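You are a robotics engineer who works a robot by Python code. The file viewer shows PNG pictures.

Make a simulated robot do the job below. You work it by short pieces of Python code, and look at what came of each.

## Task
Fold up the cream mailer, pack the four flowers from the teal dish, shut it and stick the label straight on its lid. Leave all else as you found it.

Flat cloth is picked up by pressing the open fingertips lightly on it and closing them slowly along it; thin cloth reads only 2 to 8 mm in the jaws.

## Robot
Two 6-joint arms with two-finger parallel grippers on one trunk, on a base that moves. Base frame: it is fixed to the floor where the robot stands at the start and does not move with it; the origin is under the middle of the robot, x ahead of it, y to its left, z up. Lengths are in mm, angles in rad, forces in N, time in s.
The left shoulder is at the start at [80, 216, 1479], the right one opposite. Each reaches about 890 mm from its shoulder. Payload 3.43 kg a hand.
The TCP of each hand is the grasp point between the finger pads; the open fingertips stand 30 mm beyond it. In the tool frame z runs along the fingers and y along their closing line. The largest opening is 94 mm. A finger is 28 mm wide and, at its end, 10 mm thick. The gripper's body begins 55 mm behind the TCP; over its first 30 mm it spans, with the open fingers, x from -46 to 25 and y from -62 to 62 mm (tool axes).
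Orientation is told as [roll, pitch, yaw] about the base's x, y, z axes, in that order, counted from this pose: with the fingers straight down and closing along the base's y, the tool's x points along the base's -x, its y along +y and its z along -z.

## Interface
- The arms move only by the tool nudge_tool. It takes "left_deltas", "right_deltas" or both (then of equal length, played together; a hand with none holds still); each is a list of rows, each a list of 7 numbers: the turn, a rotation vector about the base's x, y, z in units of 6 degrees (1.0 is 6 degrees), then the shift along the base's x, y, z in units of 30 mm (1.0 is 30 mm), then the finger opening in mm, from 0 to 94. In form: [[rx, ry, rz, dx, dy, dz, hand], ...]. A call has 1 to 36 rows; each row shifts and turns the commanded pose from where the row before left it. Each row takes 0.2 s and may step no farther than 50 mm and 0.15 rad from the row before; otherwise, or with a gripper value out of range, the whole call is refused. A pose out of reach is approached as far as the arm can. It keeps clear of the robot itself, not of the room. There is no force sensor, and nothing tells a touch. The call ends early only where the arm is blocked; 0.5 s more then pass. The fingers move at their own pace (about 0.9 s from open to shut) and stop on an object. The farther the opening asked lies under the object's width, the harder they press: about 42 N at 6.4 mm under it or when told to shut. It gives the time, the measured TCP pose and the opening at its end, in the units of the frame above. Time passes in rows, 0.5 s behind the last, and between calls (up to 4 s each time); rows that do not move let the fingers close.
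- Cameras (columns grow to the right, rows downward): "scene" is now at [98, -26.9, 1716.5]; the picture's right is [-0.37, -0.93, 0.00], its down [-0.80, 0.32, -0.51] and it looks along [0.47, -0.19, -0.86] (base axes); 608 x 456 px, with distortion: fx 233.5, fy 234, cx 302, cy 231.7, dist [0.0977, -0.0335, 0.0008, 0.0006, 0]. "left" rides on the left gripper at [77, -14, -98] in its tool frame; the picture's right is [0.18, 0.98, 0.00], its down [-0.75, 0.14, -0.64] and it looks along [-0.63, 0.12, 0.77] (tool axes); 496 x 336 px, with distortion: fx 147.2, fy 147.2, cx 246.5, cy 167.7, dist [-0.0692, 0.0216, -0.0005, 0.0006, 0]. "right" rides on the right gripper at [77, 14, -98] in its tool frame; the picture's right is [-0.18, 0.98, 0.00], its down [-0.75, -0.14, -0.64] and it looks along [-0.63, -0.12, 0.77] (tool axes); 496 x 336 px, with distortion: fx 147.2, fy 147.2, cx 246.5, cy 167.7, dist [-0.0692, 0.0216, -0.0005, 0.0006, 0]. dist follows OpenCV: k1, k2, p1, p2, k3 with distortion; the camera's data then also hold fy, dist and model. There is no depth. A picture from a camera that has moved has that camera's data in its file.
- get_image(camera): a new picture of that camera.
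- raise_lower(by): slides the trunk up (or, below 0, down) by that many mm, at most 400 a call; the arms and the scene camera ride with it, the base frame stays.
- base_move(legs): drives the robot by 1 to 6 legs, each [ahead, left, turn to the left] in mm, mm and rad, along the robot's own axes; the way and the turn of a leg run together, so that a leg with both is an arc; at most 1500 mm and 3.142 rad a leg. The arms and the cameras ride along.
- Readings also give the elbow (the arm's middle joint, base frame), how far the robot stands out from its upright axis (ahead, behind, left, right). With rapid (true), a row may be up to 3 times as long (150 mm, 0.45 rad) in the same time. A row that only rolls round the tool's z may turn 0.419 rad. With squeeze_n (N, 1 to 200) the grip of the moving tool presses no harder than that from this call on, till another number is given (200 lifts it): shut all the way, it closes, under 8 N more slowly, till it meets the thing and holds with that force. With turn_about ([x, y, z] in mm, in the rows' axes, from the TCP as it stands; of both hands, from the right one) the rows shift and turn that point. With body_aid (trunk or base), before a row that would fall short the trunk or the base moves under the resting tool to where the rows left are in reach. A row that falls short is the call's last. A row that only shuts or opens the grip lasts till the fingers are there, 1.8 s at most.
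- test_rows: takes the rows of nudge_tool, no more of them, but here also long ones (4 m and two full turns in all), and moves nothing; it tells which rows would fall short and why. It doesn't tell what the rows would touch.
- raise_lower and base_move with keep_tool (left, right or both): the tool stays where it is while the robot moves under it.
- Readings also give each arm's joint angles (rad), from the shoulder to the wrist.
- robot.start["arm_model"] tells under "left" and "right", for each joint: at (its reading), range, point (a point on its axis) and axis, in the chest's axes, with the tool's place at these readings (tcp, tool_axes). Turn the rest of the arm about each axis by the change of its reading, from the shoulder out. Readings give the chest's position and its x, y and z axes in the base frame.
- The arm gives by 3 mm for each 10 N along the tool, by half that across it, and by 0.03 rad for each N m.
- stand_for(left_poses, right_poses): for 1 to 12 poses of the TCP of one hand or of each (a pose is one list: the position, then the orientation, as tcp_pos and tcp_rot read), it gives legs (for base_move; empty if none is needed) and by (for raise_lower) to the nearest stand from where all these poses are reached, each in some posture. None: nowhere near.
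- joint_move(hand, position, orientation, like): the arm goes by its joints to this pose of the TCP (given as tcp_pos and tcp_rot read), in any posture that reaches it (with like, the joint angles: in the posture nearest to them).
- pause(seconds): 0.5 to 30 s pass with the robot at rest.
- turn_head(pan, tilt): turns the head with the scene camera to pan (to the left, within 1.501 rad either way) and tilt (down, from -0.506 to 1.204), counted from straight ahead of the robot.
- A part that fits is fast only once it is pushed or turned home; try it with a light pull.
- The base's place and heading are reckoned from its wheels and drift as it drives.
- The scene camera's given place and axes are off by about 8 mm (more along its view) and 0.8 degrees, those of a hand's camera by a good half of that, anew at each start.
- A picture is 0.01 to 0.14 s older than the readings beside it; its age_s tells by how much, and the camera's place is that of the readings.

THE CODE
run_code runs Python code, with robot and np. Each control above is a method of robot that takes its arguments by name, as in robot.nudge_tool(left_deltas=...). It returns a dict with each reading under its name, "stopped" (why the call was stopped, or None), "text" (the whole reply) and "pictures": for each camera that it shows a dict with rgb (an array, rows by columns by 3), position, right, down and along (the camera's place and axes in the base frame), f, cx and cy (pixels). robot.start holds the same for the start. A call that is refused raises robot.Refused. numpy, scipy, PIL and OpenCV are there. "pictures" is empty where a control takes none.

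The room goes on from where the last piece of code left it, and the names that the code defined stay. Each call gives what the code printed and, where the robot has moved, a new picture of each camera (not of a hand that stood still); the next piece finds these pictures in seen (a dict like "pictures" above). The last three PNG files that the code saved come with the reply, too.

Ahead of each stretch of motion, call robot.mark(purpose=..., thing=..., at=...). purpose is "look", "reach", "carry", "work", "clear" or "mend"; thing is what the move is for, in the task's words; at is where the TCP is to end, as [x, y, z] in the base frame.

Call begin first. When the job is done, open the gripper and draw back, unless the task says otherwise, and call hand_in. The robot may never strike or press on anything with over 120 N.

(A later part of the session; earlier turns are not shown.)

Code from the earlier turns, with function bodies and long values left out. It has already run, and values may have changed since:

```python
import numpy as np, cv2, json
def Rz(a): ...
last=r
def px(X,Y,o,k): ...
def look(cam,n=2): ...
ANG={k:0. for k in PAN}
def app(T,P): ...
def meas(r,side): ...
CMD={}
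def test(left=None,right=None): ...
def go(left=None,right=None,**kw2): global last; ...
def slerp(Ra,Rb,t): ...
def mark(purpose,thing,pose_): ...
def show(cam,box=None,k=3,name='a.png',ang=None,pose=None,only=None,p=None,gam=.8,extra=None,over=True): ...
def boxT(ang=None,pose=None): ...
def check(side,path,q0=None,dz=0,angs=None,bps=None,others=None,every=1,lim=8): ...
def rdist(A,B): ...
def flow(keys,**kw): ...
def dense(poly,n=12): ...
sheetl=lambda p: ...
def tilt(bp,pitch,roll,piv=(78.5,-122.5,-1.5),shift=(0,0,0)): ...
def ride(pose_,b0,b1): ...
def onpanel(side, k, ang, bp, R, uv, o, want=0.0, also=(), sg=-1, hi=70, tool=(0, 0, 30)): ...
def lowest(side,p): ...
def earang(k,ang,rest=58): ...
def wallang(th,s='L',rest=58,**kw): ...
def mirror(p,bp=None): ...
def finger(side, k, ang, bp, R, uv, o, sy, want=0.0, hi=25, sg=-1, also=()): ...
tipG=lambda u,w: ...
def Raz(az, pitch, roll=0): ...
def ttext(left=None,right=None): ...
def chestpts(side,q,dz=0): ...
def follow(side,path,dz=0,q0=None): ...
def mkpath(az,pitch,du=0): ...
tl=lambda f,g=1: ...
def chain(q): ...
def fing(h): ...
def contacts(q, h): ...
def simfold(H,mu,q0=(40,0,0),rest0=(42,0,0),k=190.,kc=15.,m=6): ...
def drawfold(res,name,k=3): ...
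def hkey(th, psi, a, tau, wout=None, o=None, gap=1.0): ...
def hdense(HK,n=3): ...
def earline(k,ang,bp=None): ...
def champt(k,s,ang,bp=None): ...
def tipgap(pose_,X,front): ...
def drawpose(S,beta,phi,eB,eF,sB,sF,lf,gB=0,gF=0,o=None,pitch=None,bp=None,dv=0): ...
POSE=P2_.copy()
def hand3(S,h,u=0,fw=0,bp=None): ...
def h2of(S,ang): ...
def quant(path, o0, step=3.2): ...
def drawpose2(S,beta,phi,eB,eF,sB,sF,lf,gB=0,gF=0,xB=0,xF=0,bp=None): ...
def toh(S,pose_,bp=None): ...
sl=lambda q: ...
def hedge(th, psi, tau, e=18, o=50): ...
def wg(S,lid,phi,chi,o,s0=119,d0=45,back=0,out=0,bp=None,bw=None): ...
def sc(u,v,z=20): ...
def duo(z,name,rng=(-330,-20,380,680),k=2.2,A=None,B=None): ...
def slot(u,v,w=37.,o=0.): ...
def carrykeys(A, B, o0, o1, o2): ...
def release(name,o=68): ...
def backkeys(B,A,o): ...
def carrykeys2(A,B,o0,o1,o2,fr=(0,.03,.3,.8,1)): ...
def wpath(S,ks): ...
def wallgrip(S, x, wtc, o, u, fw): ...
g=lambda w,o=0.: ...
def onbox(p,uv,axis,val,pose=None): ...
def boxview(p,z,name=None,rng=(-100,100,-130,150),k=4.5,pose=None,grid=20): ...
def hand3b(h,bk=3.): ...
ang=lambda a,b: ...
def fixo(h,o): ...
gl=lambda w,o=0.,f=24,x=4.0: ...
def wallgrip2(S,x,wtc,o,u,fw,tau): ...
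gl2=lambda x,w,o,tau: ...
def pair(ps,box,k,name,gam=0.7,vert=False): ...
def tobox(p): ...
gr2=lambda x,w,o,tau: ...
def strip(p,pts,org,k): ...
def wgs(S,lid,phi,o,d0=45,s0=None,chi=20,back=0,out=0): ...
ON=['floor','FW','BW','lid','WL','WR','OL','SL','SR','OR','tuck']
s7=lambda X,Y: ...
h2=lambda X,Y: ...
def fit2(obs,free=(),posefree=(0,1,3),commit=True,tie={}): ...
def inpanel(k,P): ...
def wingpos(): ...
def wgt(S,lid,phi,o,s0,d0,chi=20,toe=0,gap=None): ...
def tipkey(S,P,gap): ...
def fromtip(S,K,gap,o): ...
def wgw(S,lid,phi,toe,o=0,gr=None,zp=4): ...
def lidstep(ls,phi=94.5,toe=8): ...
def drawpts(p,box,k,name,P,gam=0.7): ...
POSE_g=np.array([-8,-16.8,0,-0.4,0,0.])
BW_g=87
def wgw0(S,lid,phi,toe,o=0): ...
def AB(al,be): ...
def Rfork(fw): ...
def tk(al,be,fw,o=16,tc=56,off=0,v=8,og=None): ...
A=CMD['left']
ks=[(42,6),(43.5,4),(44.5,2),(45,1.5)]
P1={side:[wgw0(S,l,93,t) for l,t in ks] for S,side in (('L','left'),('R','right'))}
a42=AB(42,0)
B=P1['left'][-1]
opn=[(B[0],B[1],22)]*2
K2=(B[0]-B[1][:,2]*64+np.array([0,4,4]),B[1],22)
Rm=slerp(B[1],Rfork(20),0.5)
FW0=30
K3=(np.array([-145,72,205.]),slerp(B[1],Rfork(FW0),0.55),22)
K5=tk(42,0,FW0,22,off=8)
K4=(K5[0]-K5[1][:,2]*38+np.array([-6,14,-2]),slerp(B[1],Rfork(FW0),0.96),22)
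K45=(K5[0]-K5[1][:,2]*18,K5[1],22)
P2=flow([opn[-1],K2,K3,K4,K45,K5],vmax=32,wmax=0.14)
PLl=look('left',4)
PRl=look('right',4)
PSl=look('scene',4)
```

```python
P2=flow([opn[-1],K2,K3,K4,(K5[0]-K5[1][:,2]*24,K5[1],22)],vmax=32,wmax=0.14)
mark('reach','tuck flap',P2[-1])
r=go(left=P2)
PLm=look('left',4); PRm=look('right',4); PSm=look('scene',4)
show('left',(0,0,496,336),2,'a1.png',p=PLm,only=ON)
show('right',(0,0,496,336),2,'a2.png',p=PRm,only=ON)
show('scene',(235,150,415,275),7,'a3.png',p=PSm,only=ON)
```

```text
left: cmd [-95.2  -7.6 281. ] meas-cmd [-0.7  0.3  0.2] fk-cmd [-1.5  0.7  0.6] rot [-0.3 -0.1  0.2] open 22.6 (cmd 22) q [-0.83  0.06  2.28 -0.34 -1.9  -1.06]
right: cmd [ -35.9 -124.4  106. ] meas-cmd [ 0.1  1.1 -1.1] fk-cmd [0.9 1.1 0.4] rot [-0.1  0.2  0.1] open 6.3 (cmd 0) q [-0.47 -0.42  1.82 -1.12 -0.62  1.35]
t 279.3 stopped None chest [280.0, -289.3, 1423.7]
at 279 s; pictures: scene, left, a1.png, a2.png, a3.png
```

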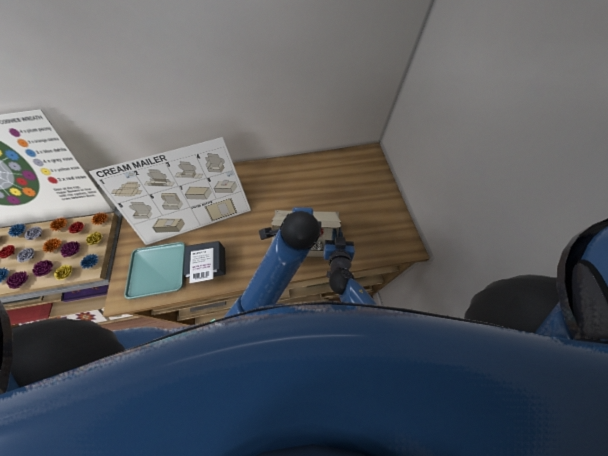

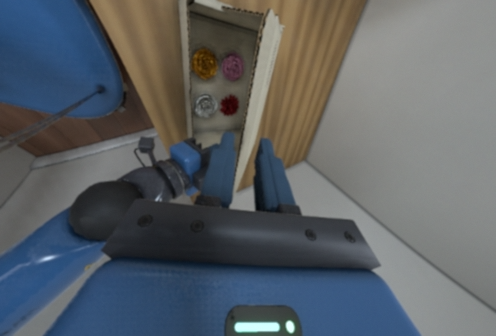

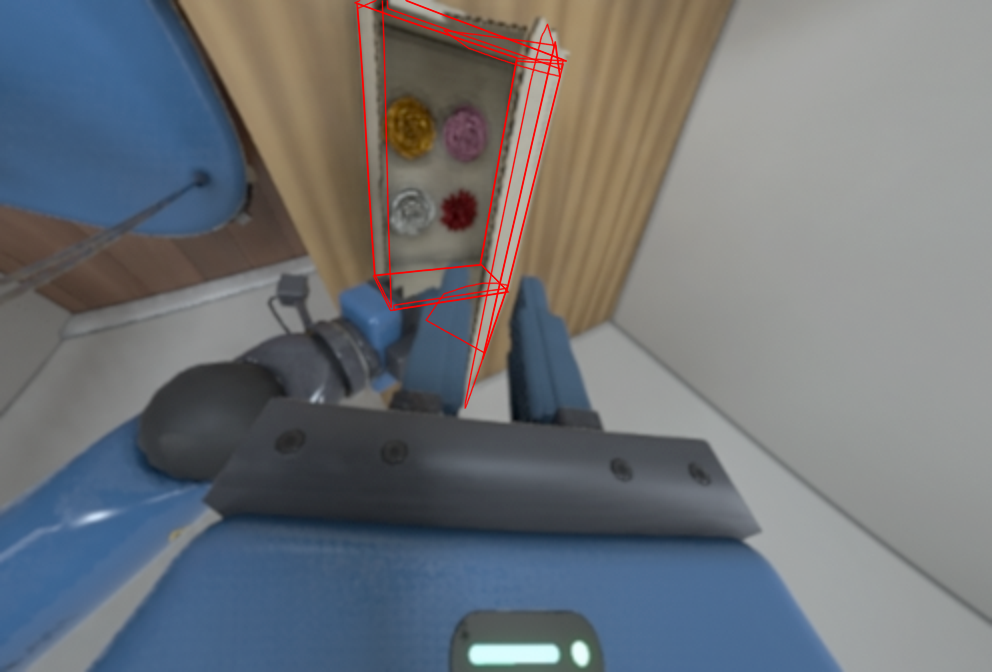

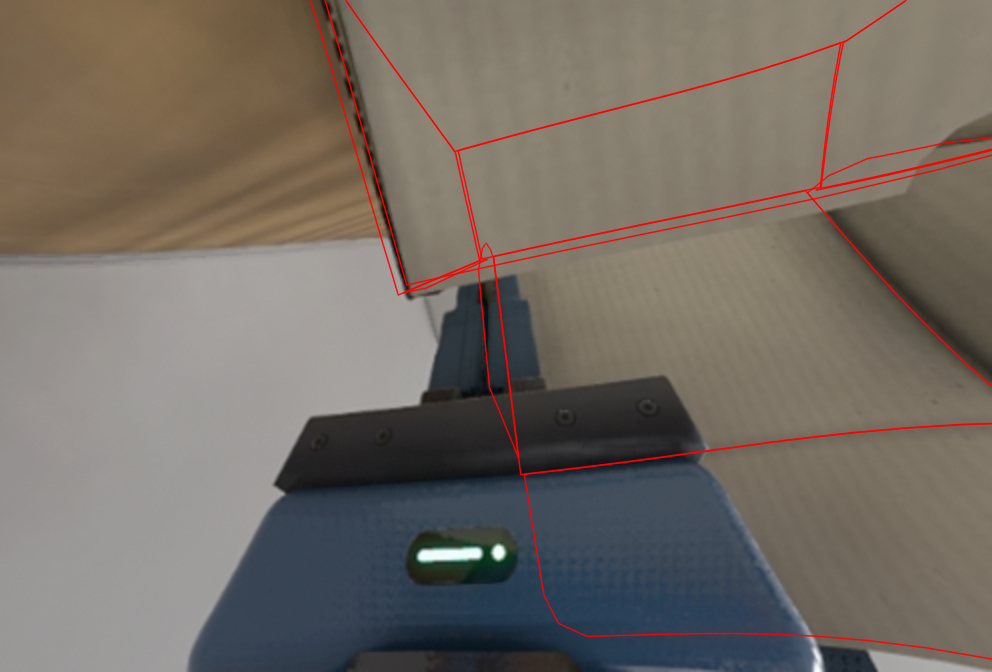

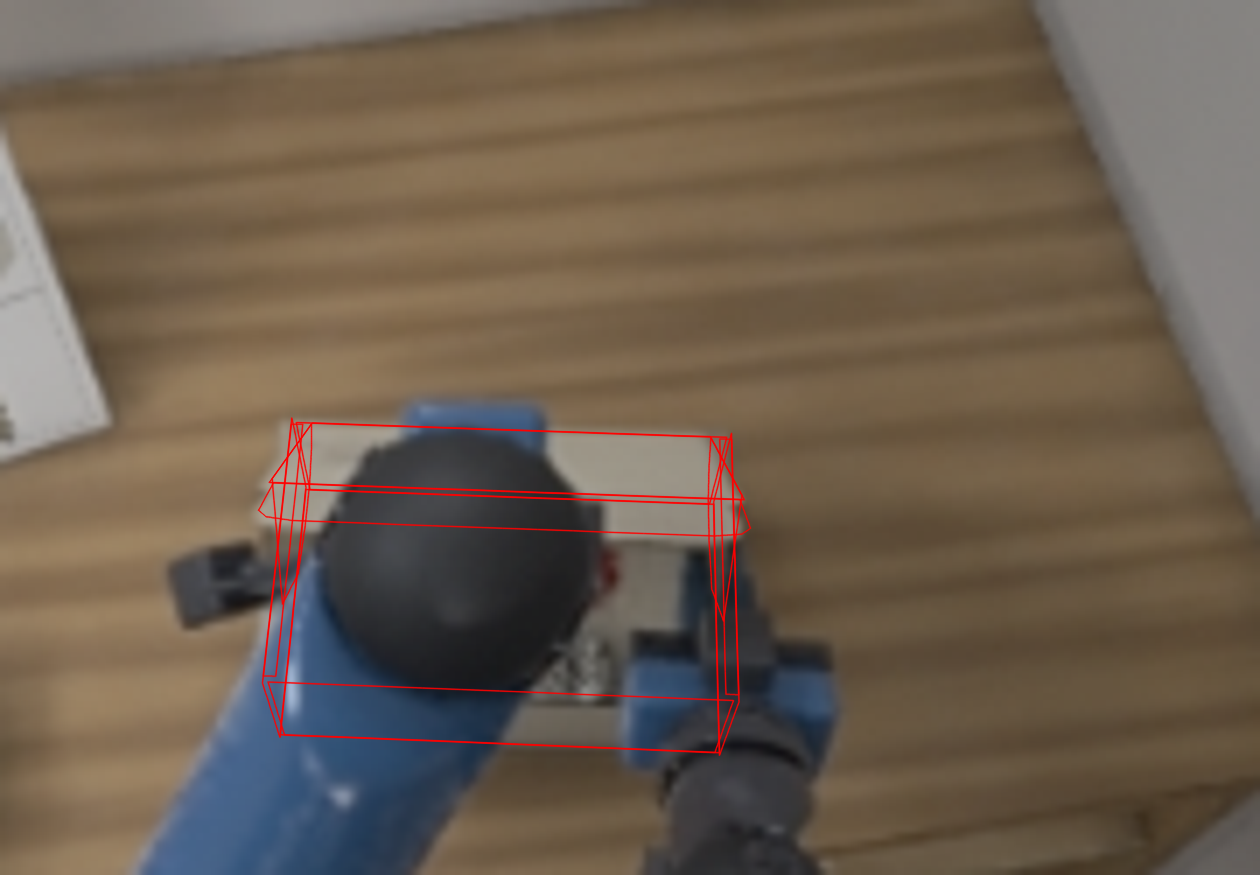

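```python
show('left',(165,0,305,215),5,'a1.png',p=PLm,over=False)
show('left',(165,0,305,215),5,'a2.png',p=PLm,only=['tuck','lid','FW','WL','WR'])
show('right',(330,240,496,336),6,'a3.png',p=PRm,only=['tuck'])
```

```text
at 279 s; pictures: a1.png, a2.png, a3.png
```

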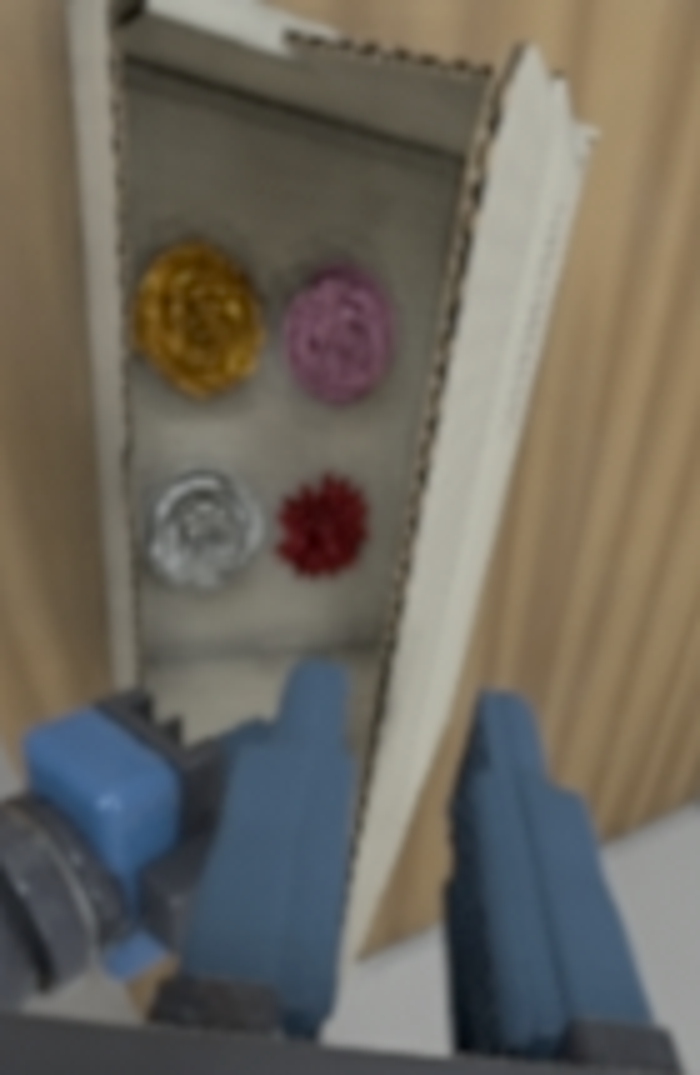

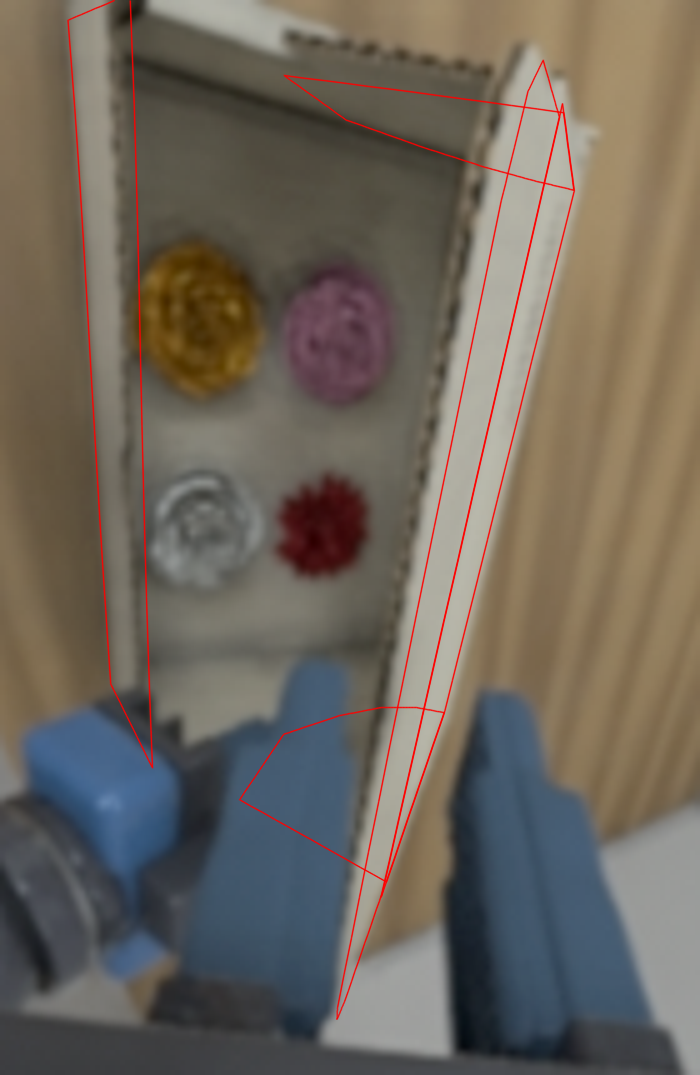

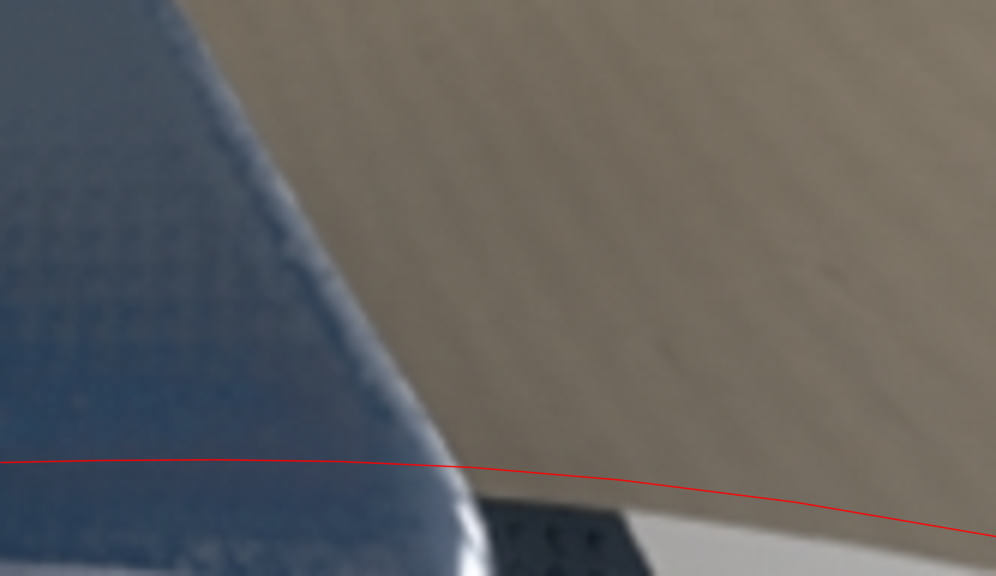

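```python
l5=lambda X,Y:px(X,Y,(165,0),5); r6=lambda X,Y:px(X,Y,(330,240),6)
TE=[(381,90),(381,-90)]; FT=[(-155.5,100),(-155.5,-100)]; FB=[(-78.5,100),(-78.5,-100)]
obs=[(PLm,'tuck',TE,l5(466,200)),(PLm,'tuck',TE,l5(414,500)),(PLm,'tuck',TE,l5(368,780)),(PLm,'lid',(310,111),l5(562,75)),
 (PLm,'BW',(156.5,120),l5(600,133)),(PLm,'FW',FT,l5(118,100)),(PLm,'FW',FT,l5(132,600)),(PLm,'FW',FB,l5(73,100)),(PLm,'FW',FB,l5(108,600)),
 (PLm,'IL',[(72,283.5),(-72,283.5)],l5(300,112)),(PLm,'IR',[(72,-283.5),(-72,-283.5)],l5(200,657)),
 (PRm,'tuck',TE,r6(800,537)),(PRm,'lid',[(310,90),(310,-90)],h2(800,447)),(PRm,'lid',[(156.5,111),(310,111)],h2(900,295)),
 (PRm,'OR',(-80,-201.5),h2(410,298)),(PRm,'OR',[(-80,-201.5),(-80,-122.5)],h2(328,10)),
 (PSm,'tuck',TE,s7(650,543)),(PSm,'BW',[(156.5,100),(156.5,-100)],s7(620,432))]
fit2(obs,('lid','FW','BW','tuck'),commit=False)
ANG.update(BW=90.5)
fit2(obs,('lid','FW'),commit=True)
show('left',(165,0,305,215),5,'a2.png',p=PLm,only=['tuck','lid','FW','WL','WR'])
def intool(side,P):
    m=meas(last,side); return (np.array(P)-m[0])@m[1]
T=boxT()['tuck']; vv=tobox(meas(last,'left')[0])[1]
print(vv,np.round(intool('left',app(T,np.array([[381,vv-14,0],[381,vv+14,0],[366,vv,0.]]))),1))
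```

```text
[ -4.7 -11.6   0.    0.2   0.    0. ] {'lid': 42.5, 'FW': 87.9, 'BW': 89.6, 'tuck': 2.7} [ 0.5  0.  -0.8  0.4 -0.4 -3.3  1.7 -0.4  0.5 -0.8 -1.1 -0.7  0.9 -0.4
 -2.5  1.5 -0.3 -2.8 -0.1  0.2 -0.2]
[ -4.1 -11.9   0.   -0.2   0.    0. ] {'lid': 42.3, 'FW': 87.3} [ 1.2  0.5 -0.7 -1.4 -0.5 -3.4  2.3 -0.2  0.3 -0.3 -1.  -0.6  1.  -0.3
 -2.3  1.7 -0.1 -2.9 -0.3  0.1 -0.4]
4.254549854341527 [[-13.9  -4.3  41.9]
 [ 14.1  -4.1  41.8]
 [  0.1  -0.9  56.5]]
at 279 s; pictures: a2.png
```

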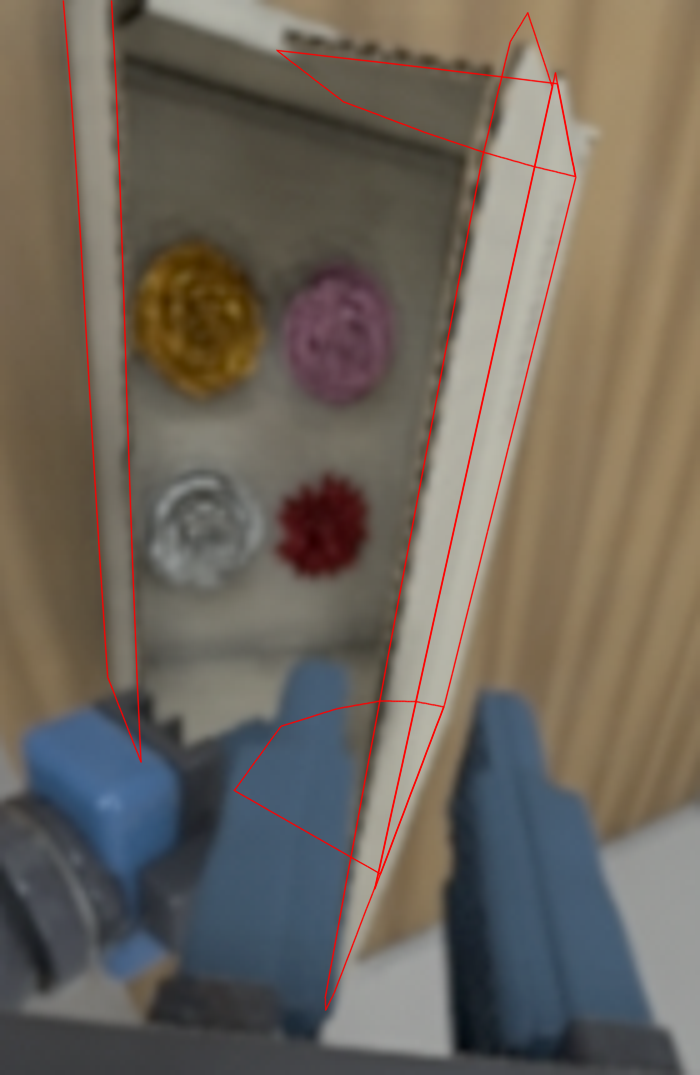

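```python
POSE[:]=[-4.4,-12.8,0,0,0,0]; ANG.update(BW=90,lid=42.7,tuck=0.5,FW=87.5)
def tkv(al,be,fw,o=16,**k): return tk(al,be,fw,o,v=3,**k)
PL_=[tkv(42.7,0,30,22,tc=70,off=7),tkv(42.7,0,30,16,tc=60,off=5,og=20),tkv(42.7,0,30,16,off=2,og=17),tkv(42.7,2,29.5),tkv(43,5,29),tkv(43,6,29)]
print([np.round(p[0],1).tolist() for p in [CMD['left']]+PL_])
def backstop(gap=1,lf=10,wtip=59,vc=-22,o=94,du=0,dw=0):
    a=np.radians(lf); z=np.array([0,np.sin(a),-np.cos(a)]); x=np.array([-1.,0,0]); R=np.c_[x,np.cross(z,x),z]
    Rb=Rz(np.radians(POSE[3])); T=boxT()['BW']; top=tobox(app(T,np.array([[156.5,0,-1.]]))[0])
    tip=np.array([top[0]+gap+14+du,vc,wtip+dw])
    return (np.array(POSE[:3])+Rb@(tip-R[:,2]*30),Rb@R,o)
Br=CMD['right']; opr=[(Br[0],Br[1],22)]*2
KB=backstop(3)
R2_=(Br[0]-Br[1][:,2]*62+np.array([0,-6,3]),Br[1],22)
R3_=(np.array([-85,-195,140.]),slerp(Br[1],KB[1],0.3),40)
R4_=(np.array([40,-215,135.]),slerp(Br[1],KB[1],0.8),80)
R5_=(np.array([128,-150,112.]),KB[1],94)
R6_=(KB[0]+np.array([22,-12,4]),KB[1],94)
PR_=quant(flow([opr[-1],R2_,R3_,R4_,R5_,R6_,KB],vmax=38,wmax=0.14),22)
n=len(PR_); print(n)
sm=lambda x:x*x*(3-2*x)
ab=[(43+7*sm(np.clip((i-2)/9,0,1)),6+2*sm(np.clip((i-2)/9,0,1)),29-4*sm(np.clip((i-2)/9,0,1))) for i in range(n)]
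PL2_=[tkv(*x) for x in ab]
print(check('right',PR_,angs=[AB(a,b) for a,b,f in ab],others=PL2_,lim=25))
print(test(PL_+[PL_[-1]]*2+PL2_,[Br]*len(PL_)+opr+PR_))
```

```text
[[-95.2, -7.6, 281.0], [-96.1, -9.8, 268.2], [-89.9, -9.8, 260.0], [-88.1, -9.8, 255.7], [-90.4, -9.8, 253.5], [-93.1, -9.8, 250.8], [-93.7, -9.8, 250.1]]
17
r 0 [ -50. -124.  112.] o22 q [-0.51 -0.45  1.85 -1.15 -0.66  1.38]  dq0.04 FER:f-=15 WR:f+b=7 OR:f-=8 SR:f-=9 IR:f-=10
r 1 [ -82. -126.  128.] o22 q [-0.63 -0.53  1.94 -1.19 -0.77  1.45]  dq0.12 WR:f+=8 OR:f-=24 SR:f-=24 IR:f-=25
r 2 [-102. -149.  139.] o28 q [-0.55 -0.62  2.07 -0.98 -0.73  1.25]  dq0.20 WR:f+=17
r 3 [ -98. -174.  140.] o34 q [-0.28 -0.64  2.16 -0.52 -0.66  0.73]  dq0.53 
r 4 [ -85. -194.  140.] o40 q [-0.05 -0.58  2.2  -0.11 -0.79  0.26]  dq0.46 
r 5 [ -67. -210.  140.] o48 q [ 0.09 -0.47  2.2   0.06 -1.03  0.06]  dq0.24 
r 6 [ -43. -219.  140.] o56 q [ 0.16 -0.33  2.16  0.12 -1.27 -0.01]  dq0.24 
r 7 [ -13. -223.  139.] o66 q [ 0.18 -0.17  2.06  0.14 -1.47 -0.02]  dq0.20 
r 8 [  23. -219.  137.] o75 q [ 0.17 -0.    1.91  0.15 -1.62 -0.  ]  dq0.17 
r 9 [  58. -209.  132.] o82 q [ 0.15  0.15  1.73  0.16 -1.7   0.02]  dq0.18 
r 10 [  90. -194.  125.] o87 q [ 0.12  0.29  1.52  0.16 -1.72  0.05]  dq0.20 OR:f+=24
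r 11 [ 117. -170.  117.] o87 q [ 0.08  0.41  1.32  0.17 -1.69  0.08]  dq0.20 
r 12 [ 132. -138.  109.] o94 q [ 0.02  0.49  1.17  0.18 -1.64  0.13]  dq0.15 
r 13 [ 134. -102.  102.] o94 q [-0.05  0.52  1.1   0.18 -1.6   0.19]  dq0.07 
r 14 [125. -67.  96.] o94 q [-0.12  0.51  1.1   0.17 -1.56  0.25]  dq0.07 
r 15 [103. -44.  90.] o94 q [-0.17  0.45  1.17  0.17 -1.57  0.31]  dq0.07 BW:f-=14 lid:f-=14 WR:f-b=24
r 16 [ 92. -40.  89.] o94 q [-0.19  0.42  1.21  0.17 -1.58  0.32]  dq0.04 BW:f-=4 lid:f-=4 WR:f-b=23
[-0.18587722  0.42489046  0.          1.20531721  0.1656572  -1.57520375
  0.32383055]
left_deltas 25 rows, max step 13.0 mm 0.012 rad
right_deltas 25 rows, max step 36.7 mm 0.136 rad
every row is in reach
None
at 279 s; pictures: scene
```

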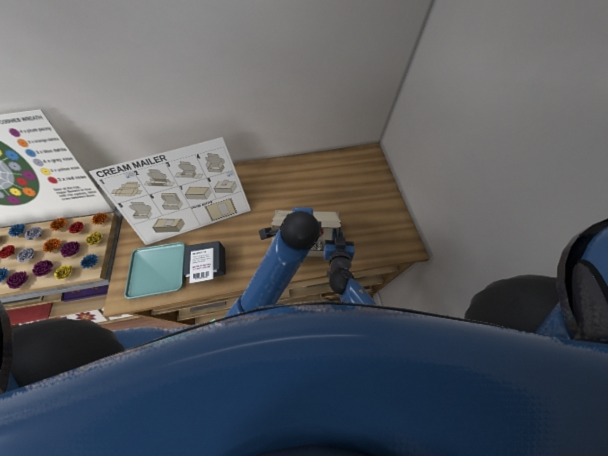

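```python
mark('work','tuck flap',PL_[-1])
r=go(left=PL_+[PL_[-1]],right=[Br]*(len(PL_)-1)+opr)
ANG.update(AB(43.5,4))
PLn=look('left',4); PRn=look('right',4); PSn=look('scene',4)
show('left',(165,0,305,215),5,'a1.png',p=PLn,only=['tuck','lid','FW','WL','WR'])
show('right',(0,0,496,336),2,'a2.png',p=PRn,only=ON)
show('scene',(235,150,415,275),7,'a3.png',p=PSn,only=ON)
```

```text
left: cmd [-93.7  -9.8 250.1] meas-cmd [-0.9 -0.2 -1. ] fk-cmd [-1.6  0.4 -0.3] rot [-0.1 -0.1  0.3] open 15.8 (cmd 16) q [-0.83  0.03  2.21 -0.33 -1.82 -1.02]
right: cmd [ -35.9 -124.4  106. ] meas-cmd [ 0.1  1.5 -1.3] fk-cmd [0.9 1.  0.3] rot [-0.  -0.1 -0.3] open 22.1 (cmd 22) q [-0.48 -0.42  1.81 -1.13 -0.63  1.36]
t 281.1 stopped None chest [280.1, -289.1, 1423.7]
at 281 s; pictures: scene, right, left, a1.png, a2.png, a3.png
```

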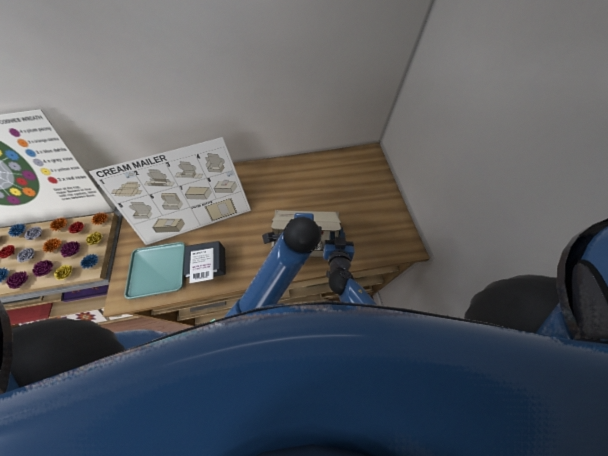

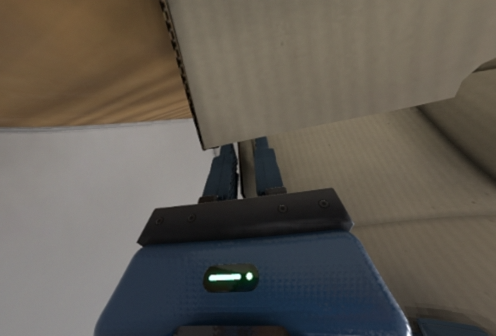

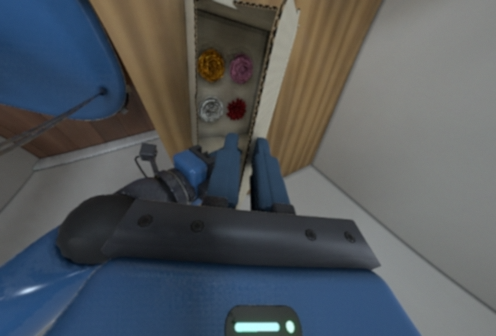

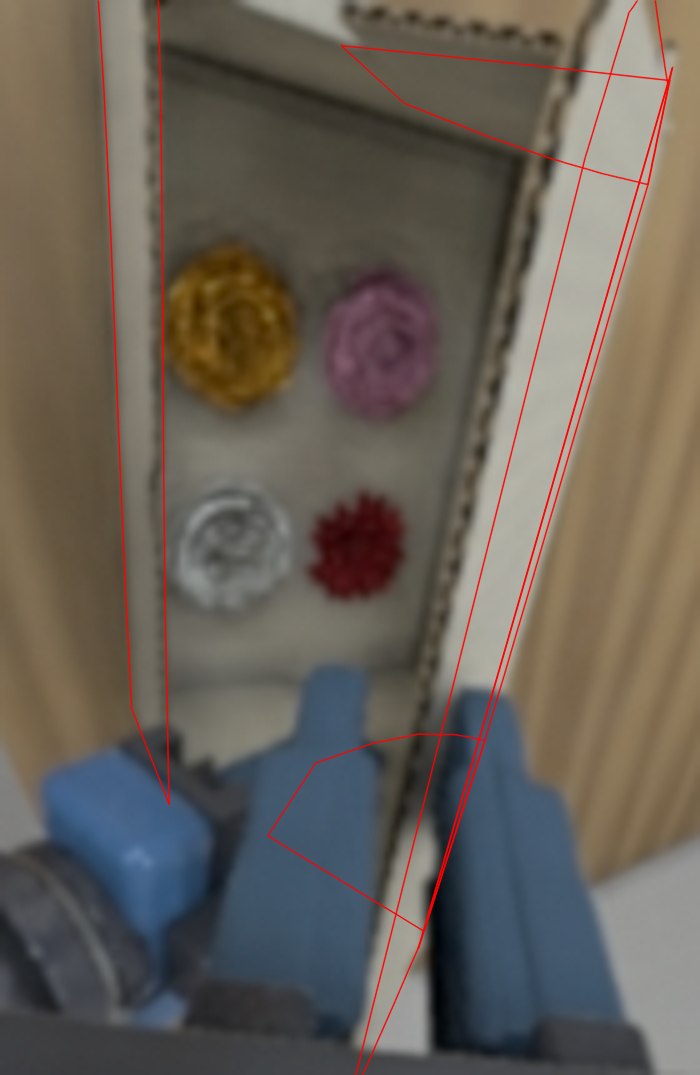

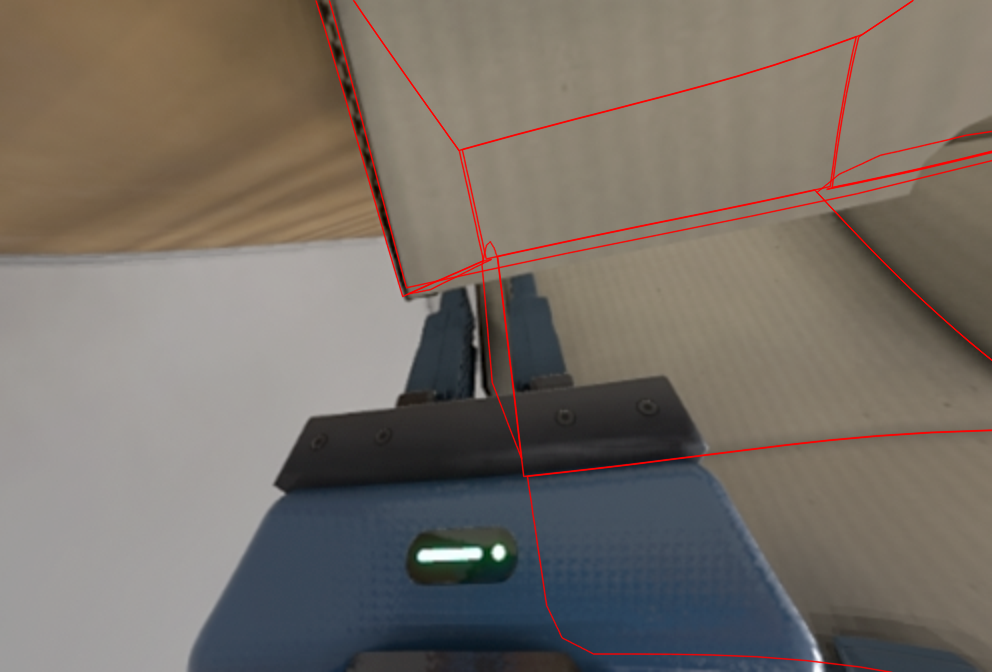

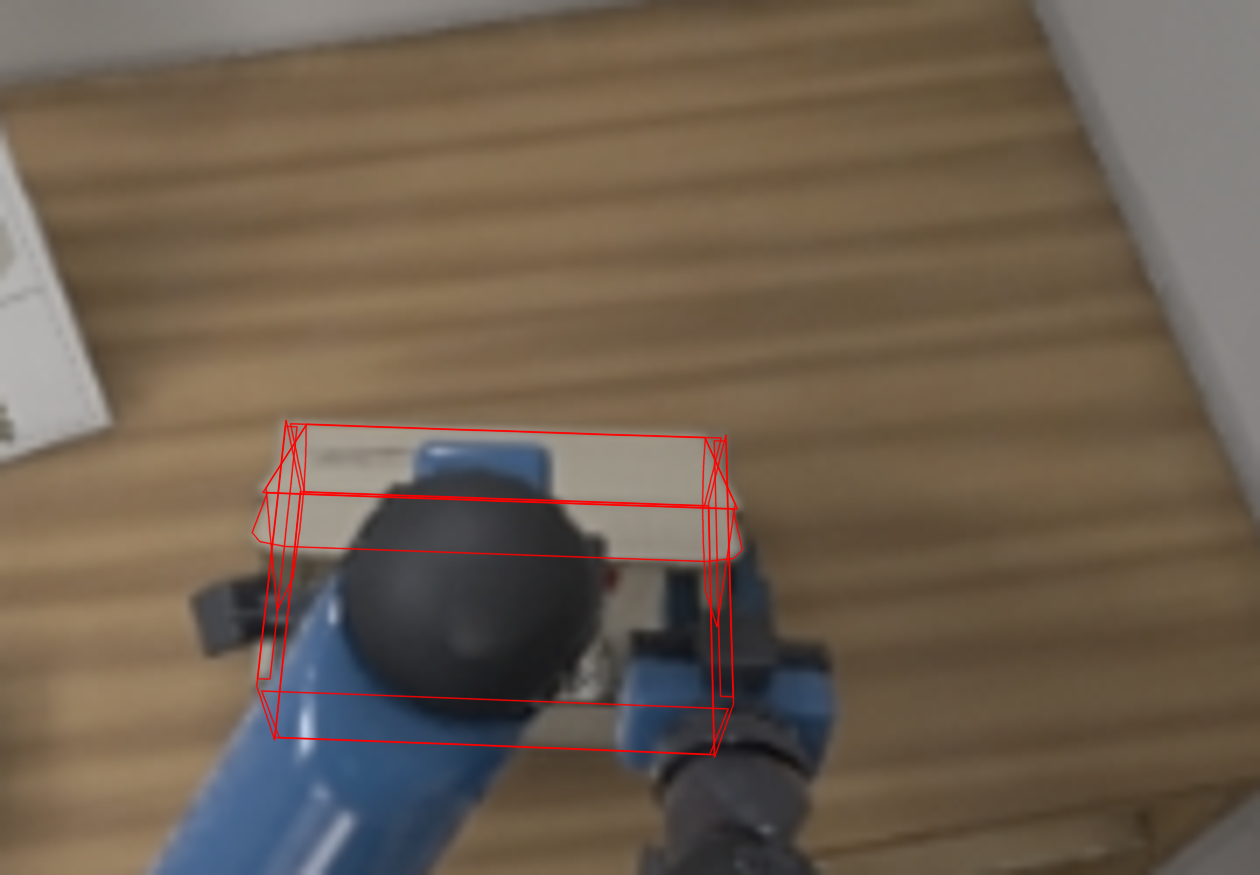

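```python
mark('reach','back wall, to steady the mailer',PR_[-1])
r=go(left=PL2_,right=PR_)
ANG.update(AB(50,8))
PLo=look('left',4); PRo=look('right',4); PSo=look('scene',4)
show('left',(140,0,320,215),5,'a1.png',p=PLo,only=['tuck','lid','FW','WL','WR'])
show('right',(0,0,496,336),2,'a2.png',p=PRo,only=ON)
show('scene',(235,150,415,275),7,'a3.png',p=PSo,only=ON)
```

```text
left: cmd [-110.4   -9.8  231. ] meas-cmd [-0.6  2.5  0.1] fk-cmd [-1.4  1.5  0.8] rot [-0.2 -0.2  0.1] open 15.8 (cmd 16) q [-0.83 -0.    2.2  -0.28 -1.84 -1.  ]
right: cmd [ 92.1 -40.   88.5] meas-cmd [ 0.4  1.3 -0.9] fk-cmd [1.  1.5 0.5] rot [-0.3  0.3 -0.1] open 94.2 (cmd 94) q [-0.19  0.43  1.2   0.16 -1.58  0.33]
t 285.0 stopped None chest [280.0, -289.3, 1423.7]
at 285 s; pictures: scene, right, left, a1.png, a2.png, a3.png
```

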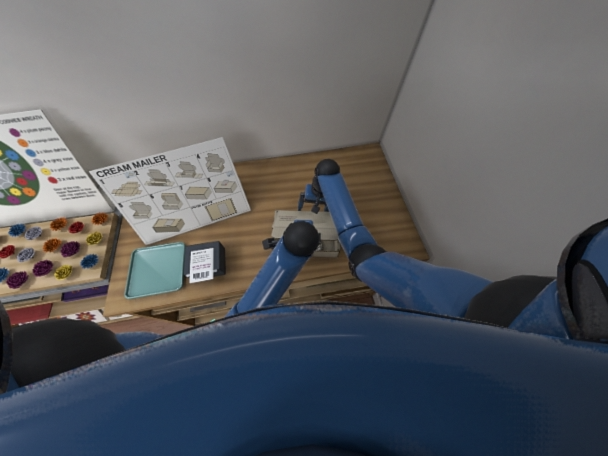

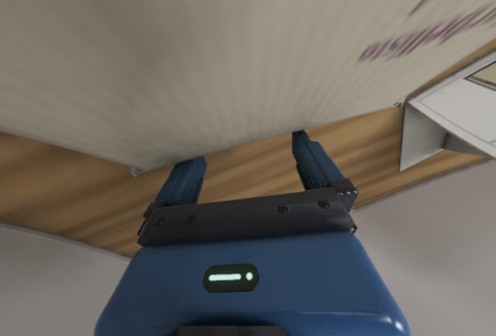

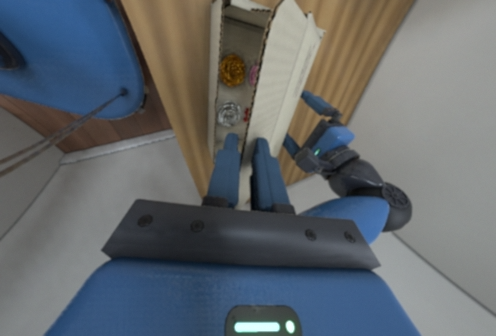

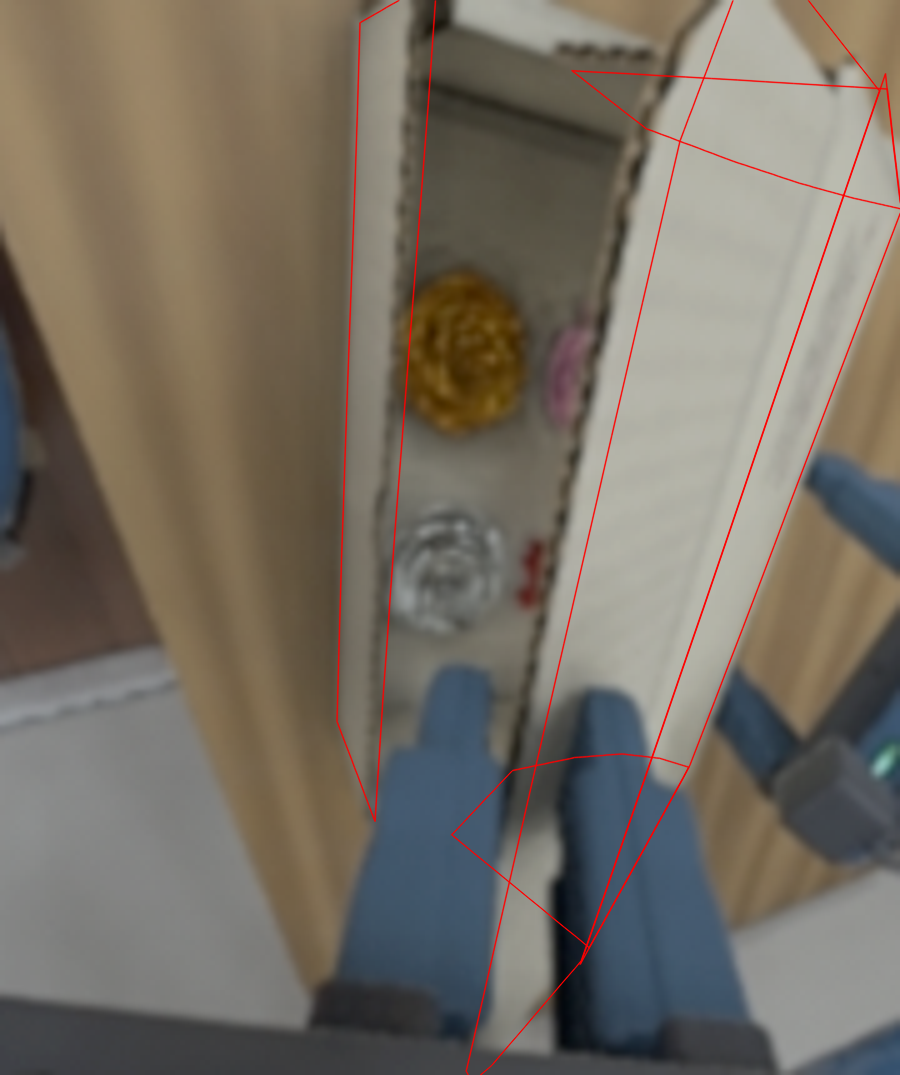

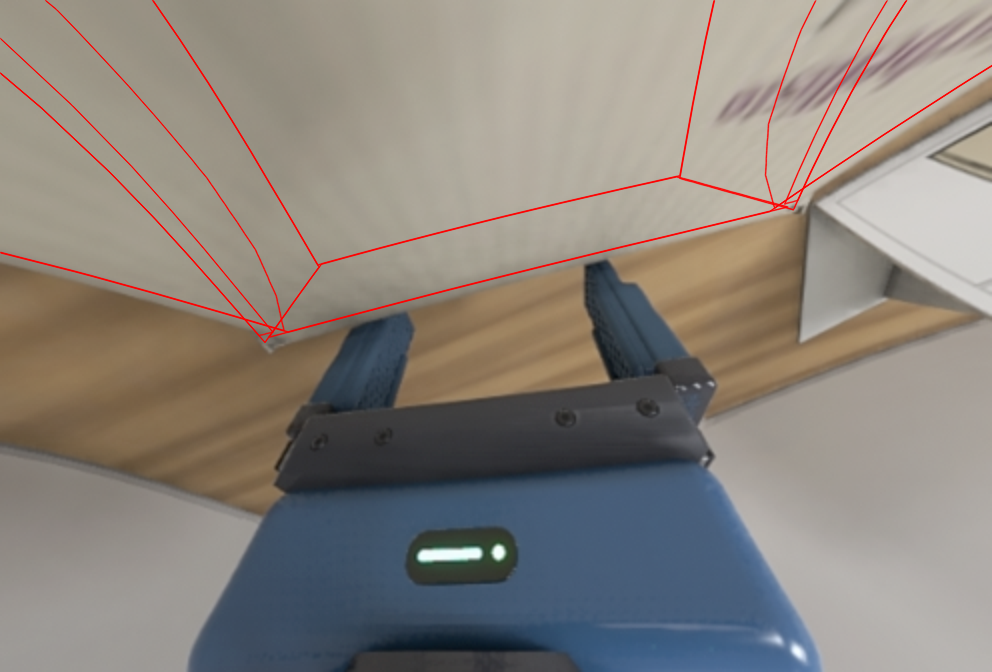

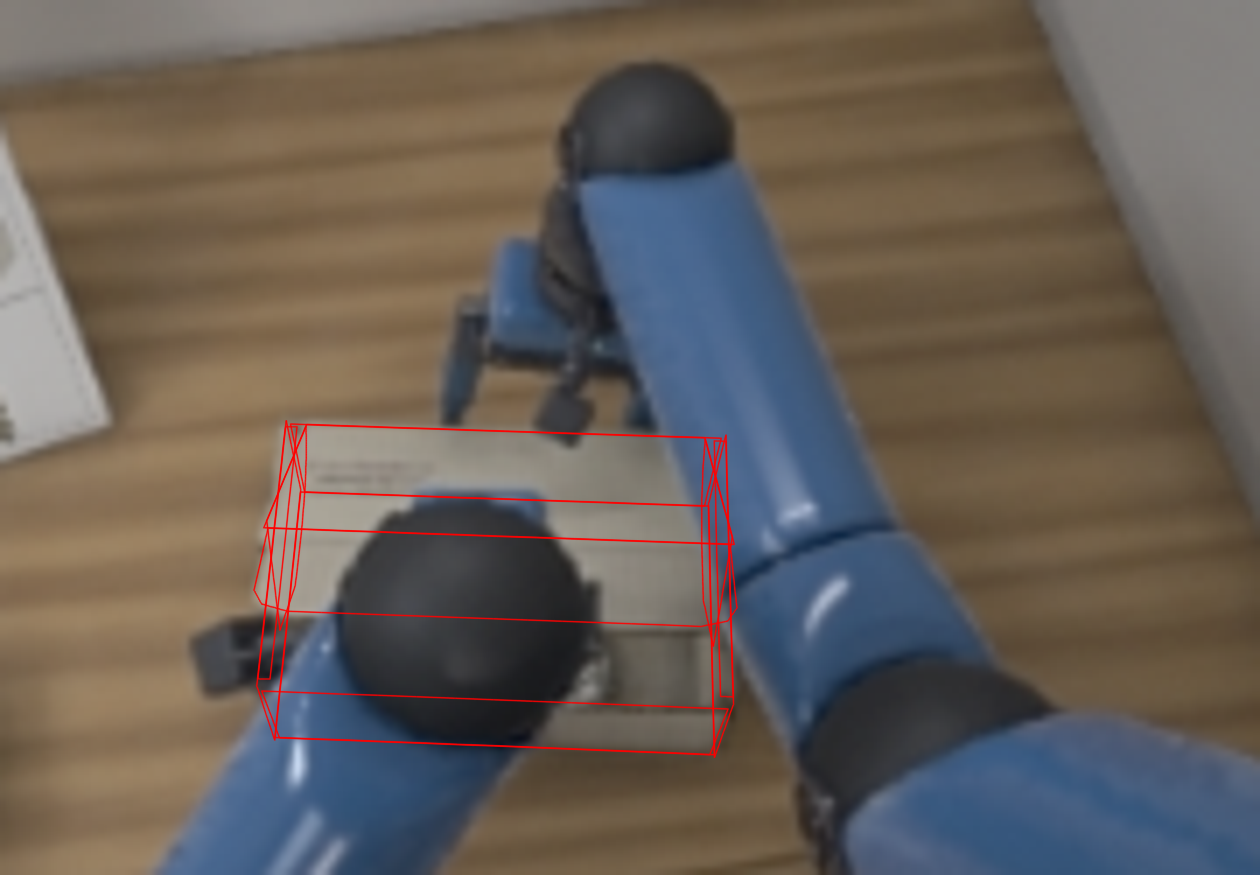

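```python
l5=lambda X,Y:px(X,Y,(140,0),5); CR=[(310,90),(310,-90)]; HG=[(156.5,100),(156.5,-100)]
obs=[(PLo,'tuck',TE,l5(624,200)),(PLo,'tuck',TE,l5(563,500)),(PLo,'tuck',TE,l5(521,740)),(PLo,'lid',(310,111),l5(842,72)),
 (PLo,'lid',CR,l5(765,300)),(PLo,'lid',CR,l5(688,560)),
 (PLo,'FW',FT,l5(407,150)),(PLo,'FW',FT,l5(381,560)),(PLo,'FW',FB,l5(358,150)),(PLo,'FW',FB,l5(341,600)),
 (PLo,'IL',[(72,283.5),(-72,283.5)],l5(520,112)),
 (PRo,'BW',(156.5,-120),h2(272,345)),(PRo,'BW',(156.5,120),h2(799,210)),(PRo,'BW',HG,h2(500,279)),
 (PSo,'tuck',TE,s7(650,629)),(PSo,'lid',CR,s7(650,553)),(PSo,'BW',HG,s7(400,424)),(PSo,'FW',FT,s7(650,710)),(PSo,'FW',FB,s7(650,752))]
fit2(obs,('lid','FW','BW','tuck'),commit=True)
show('left',(140,0,320,215),5,'a1.png',p=PLo,only=['tuck','lid','FW','WL','WR'])
def tuckrel():
    T=boxT()['tuck']; m=meas(last,'left'); vv=tobox(m[0])[1]; o=last['left_opening']
    print('alpha %.1f beta %.1f'%(ANG['lid']+ANG['BW']-90,ANG['tuck']),'tip in tool',np.round(intool('left',app(T,np.array([[381,vv,0]]))),1))
    for y in (o/2,o/2+10,-o/2):
        q=inpanel('tuck',m[0]+m[1]@np.array([0,y,30])); print('  finger y=%.1f: t %.1f n %.1f'%(y,q[0]-310,q[2]))
    m=meas(last,'right'); 
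    for y in (-52,52): print('  backstop',np.round(inpanel('BW',m[0]+m[1]@np.array([14,y,30])),1))
tuckrel()
```

```text
[ -3.6 -12.5   0.    0.8   0.    0. ] {'lid': 53.3, 'FW': 84.4, 'BW': 89.5, 'tuck': 3.4} [-0.   0.4 -0.4 -0.5 -0.7  0.5  0.2 -0.3  0.3 -0.5  0.5 -0.6  2.1 -1.8
 -4.4 -2.2  0.5 -0.1  0.3 -0.3  0.   0.5]
alpha 52.8 beta 3.4 tip in tool [[ 0.1 -4.  21. ]]
  finger y=7.9: t 57.2 n -5.6
  finger y=17.9: t 52.0 n -14.1
  finger y=-7.9: t 65.3 n 8.0
  backstop [127.9 -73.5  -1.8]
  backstop [145.5  29.   -3.3]
at 285 s; pictures: a1.png
```

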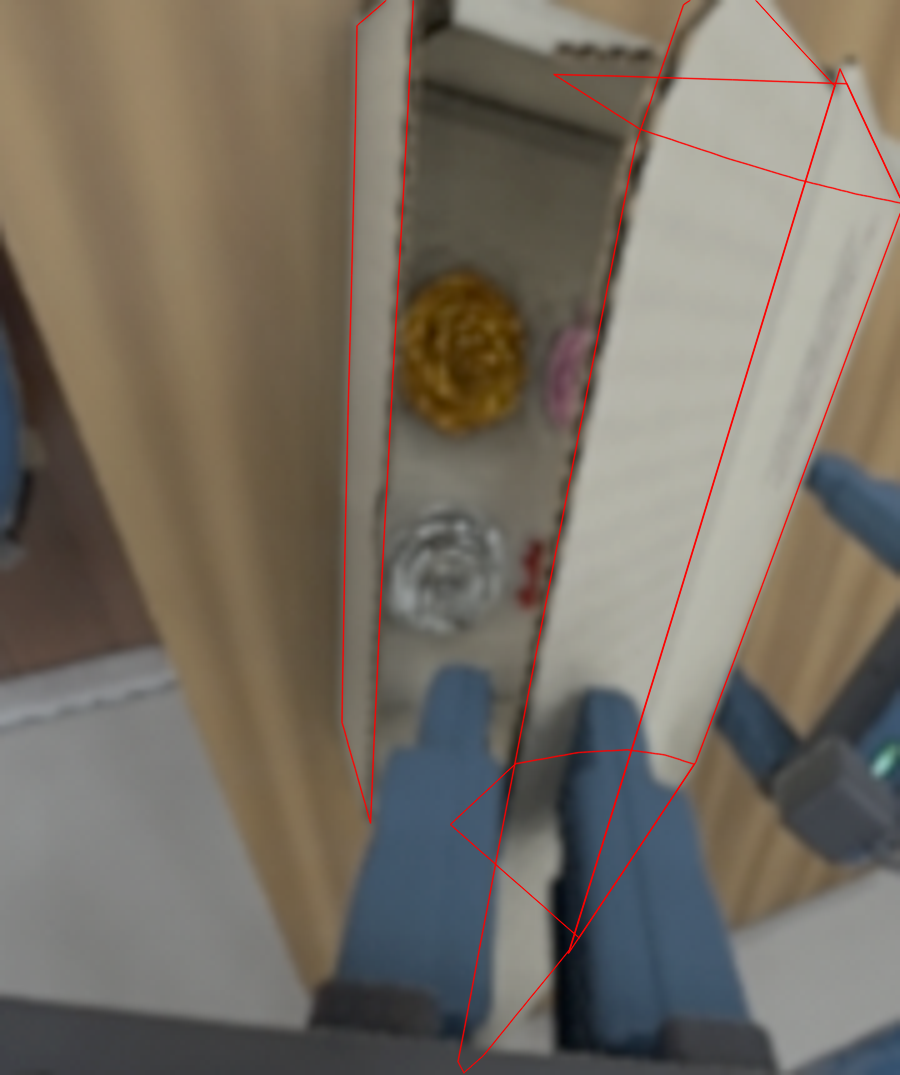

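```python
POSE[3]=0.3
def tkv(al,be,fw,o=16,off=3,tc=56,**k): return tk(al,be,fw,o,v=3,off=off,tc=tc,**k)
print(np.round(CMD['left'][0],1),np.round(tkv(52.5,4,25)[0],1))
ks=[(53.5,8,25),(55,14,24.5),(56,21,24),(56.5,28,23.5),(56.5,35,23),(56.5,42,22.5),(56.5,49,22),(56.5,53.5,22),(56.5,55,22)]
PL_=[tkv(*k) for k in ks]
A=CMD['right']; PR_=[(A[0]+np.array([-1.5,0,0]),A[1],94)]*len(PL_)
print([np.round(p[0]).tolist() for p in PL_])
print(check('left',PL_,angs=[AB(k[0],k[1]) for k in ks],others=PR_,lim=25,every=2))
print(test(PL_,PR_))
mark('work','tuck flap',PL_[-1])
r=go(left=PL_,right=PR_)
ANG.update(AB(56.5,55))
PLp=look('left',4); PRp=look('right',4); PSp=look('scene',4)
show('left',(170,0,350,215),5,'a1.png',p=PLp,only=['tuck','lid','FW','WL','WR'])
show('right',(0,0,496,336),2,'a2.png',p=PRp,only=ON)
show('scene',(235,150,415,275),7,'a3.png',p=PSp,only=ON)
```

```text
[-110.4   -9.8  231. ] [-110.6  -10.   229.5]
[[-115.0, -10.0, 223.0], [-121.0, -10.0, 214.0], [-125.0, -10.0, 204.0], [-127.0, -10.0, 196.0], [-128.0, -10.0, 190.0], [-127.0, -10.0, 183.0], [-126.0, -10.0, 176.0], [-125.0, -10.0, 172.0], [-125.0, -10.0, 171.0]]
l 0 [-115.  -10.  223.] o16 q [-0.84 -0.01  2.18 -0.29 -1.82 -0.98]  dq0.02 tuck:f-=4
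l 2 [-125.  -10.  204.] o16 q [-0.85 -0.05  2.16 -0.28 -1.78 -0.95]  dq0.02 tuck:f-=2
l 4 [-128.  -10.  190.] o16 q [-0.85 -0.06  2.13 -0.27 -1.75 -0.94]  dq0.02 tuck:f-=1
l 6 [-126.  -10.  176.] o16 q [-0.84 -0.06  2.09 -0.25 -1.73 -0.93]  dq0.02 tuck:f-=2
l 8 [-125.  -10.  171.] o16 q [-0.84 -0.07  2.08 -0.25 -1.71 -0.93]  dq0.00 tuck:f-=4
[-0.83841302 -0.06616402  0.          2.07583175 -0.24923308 -1.7084713
 -0.93188794]
left_deltas 9 rows, max step 11.1 mm 0.009 rad
right_deltas 9 rows, max step 1.5 mm 0.0 rad
every row is in reach
None
left: cmd [-124.6  -10.1  170.7] meas-cmd [-6.  -0.4  3. ] fk-cmd [-6.8  0.6  3.7] rot [ 0.1  0.5 -0.2] open 17.4 (cmd 16) q [-0.85 -0.08  2.1  -0.25 -1.73 -0.93]
right: cmd [ 90.6 -40.   88.5] meas-cmd [4.1 0.5 1.3] fk-cmd [ 3.  -0.7  3.2] rot [-0.2 -0.6 -0.1] open 94.1 (cmd 94) q [-0.19  0.42  1.21  0.16 -1.57  0.33]
t 287.0 stopped None chest [278.1, -290.4, 1424.7]
at 287 s; pictures: scene, left, a1.png, a2.png, a3.png
```

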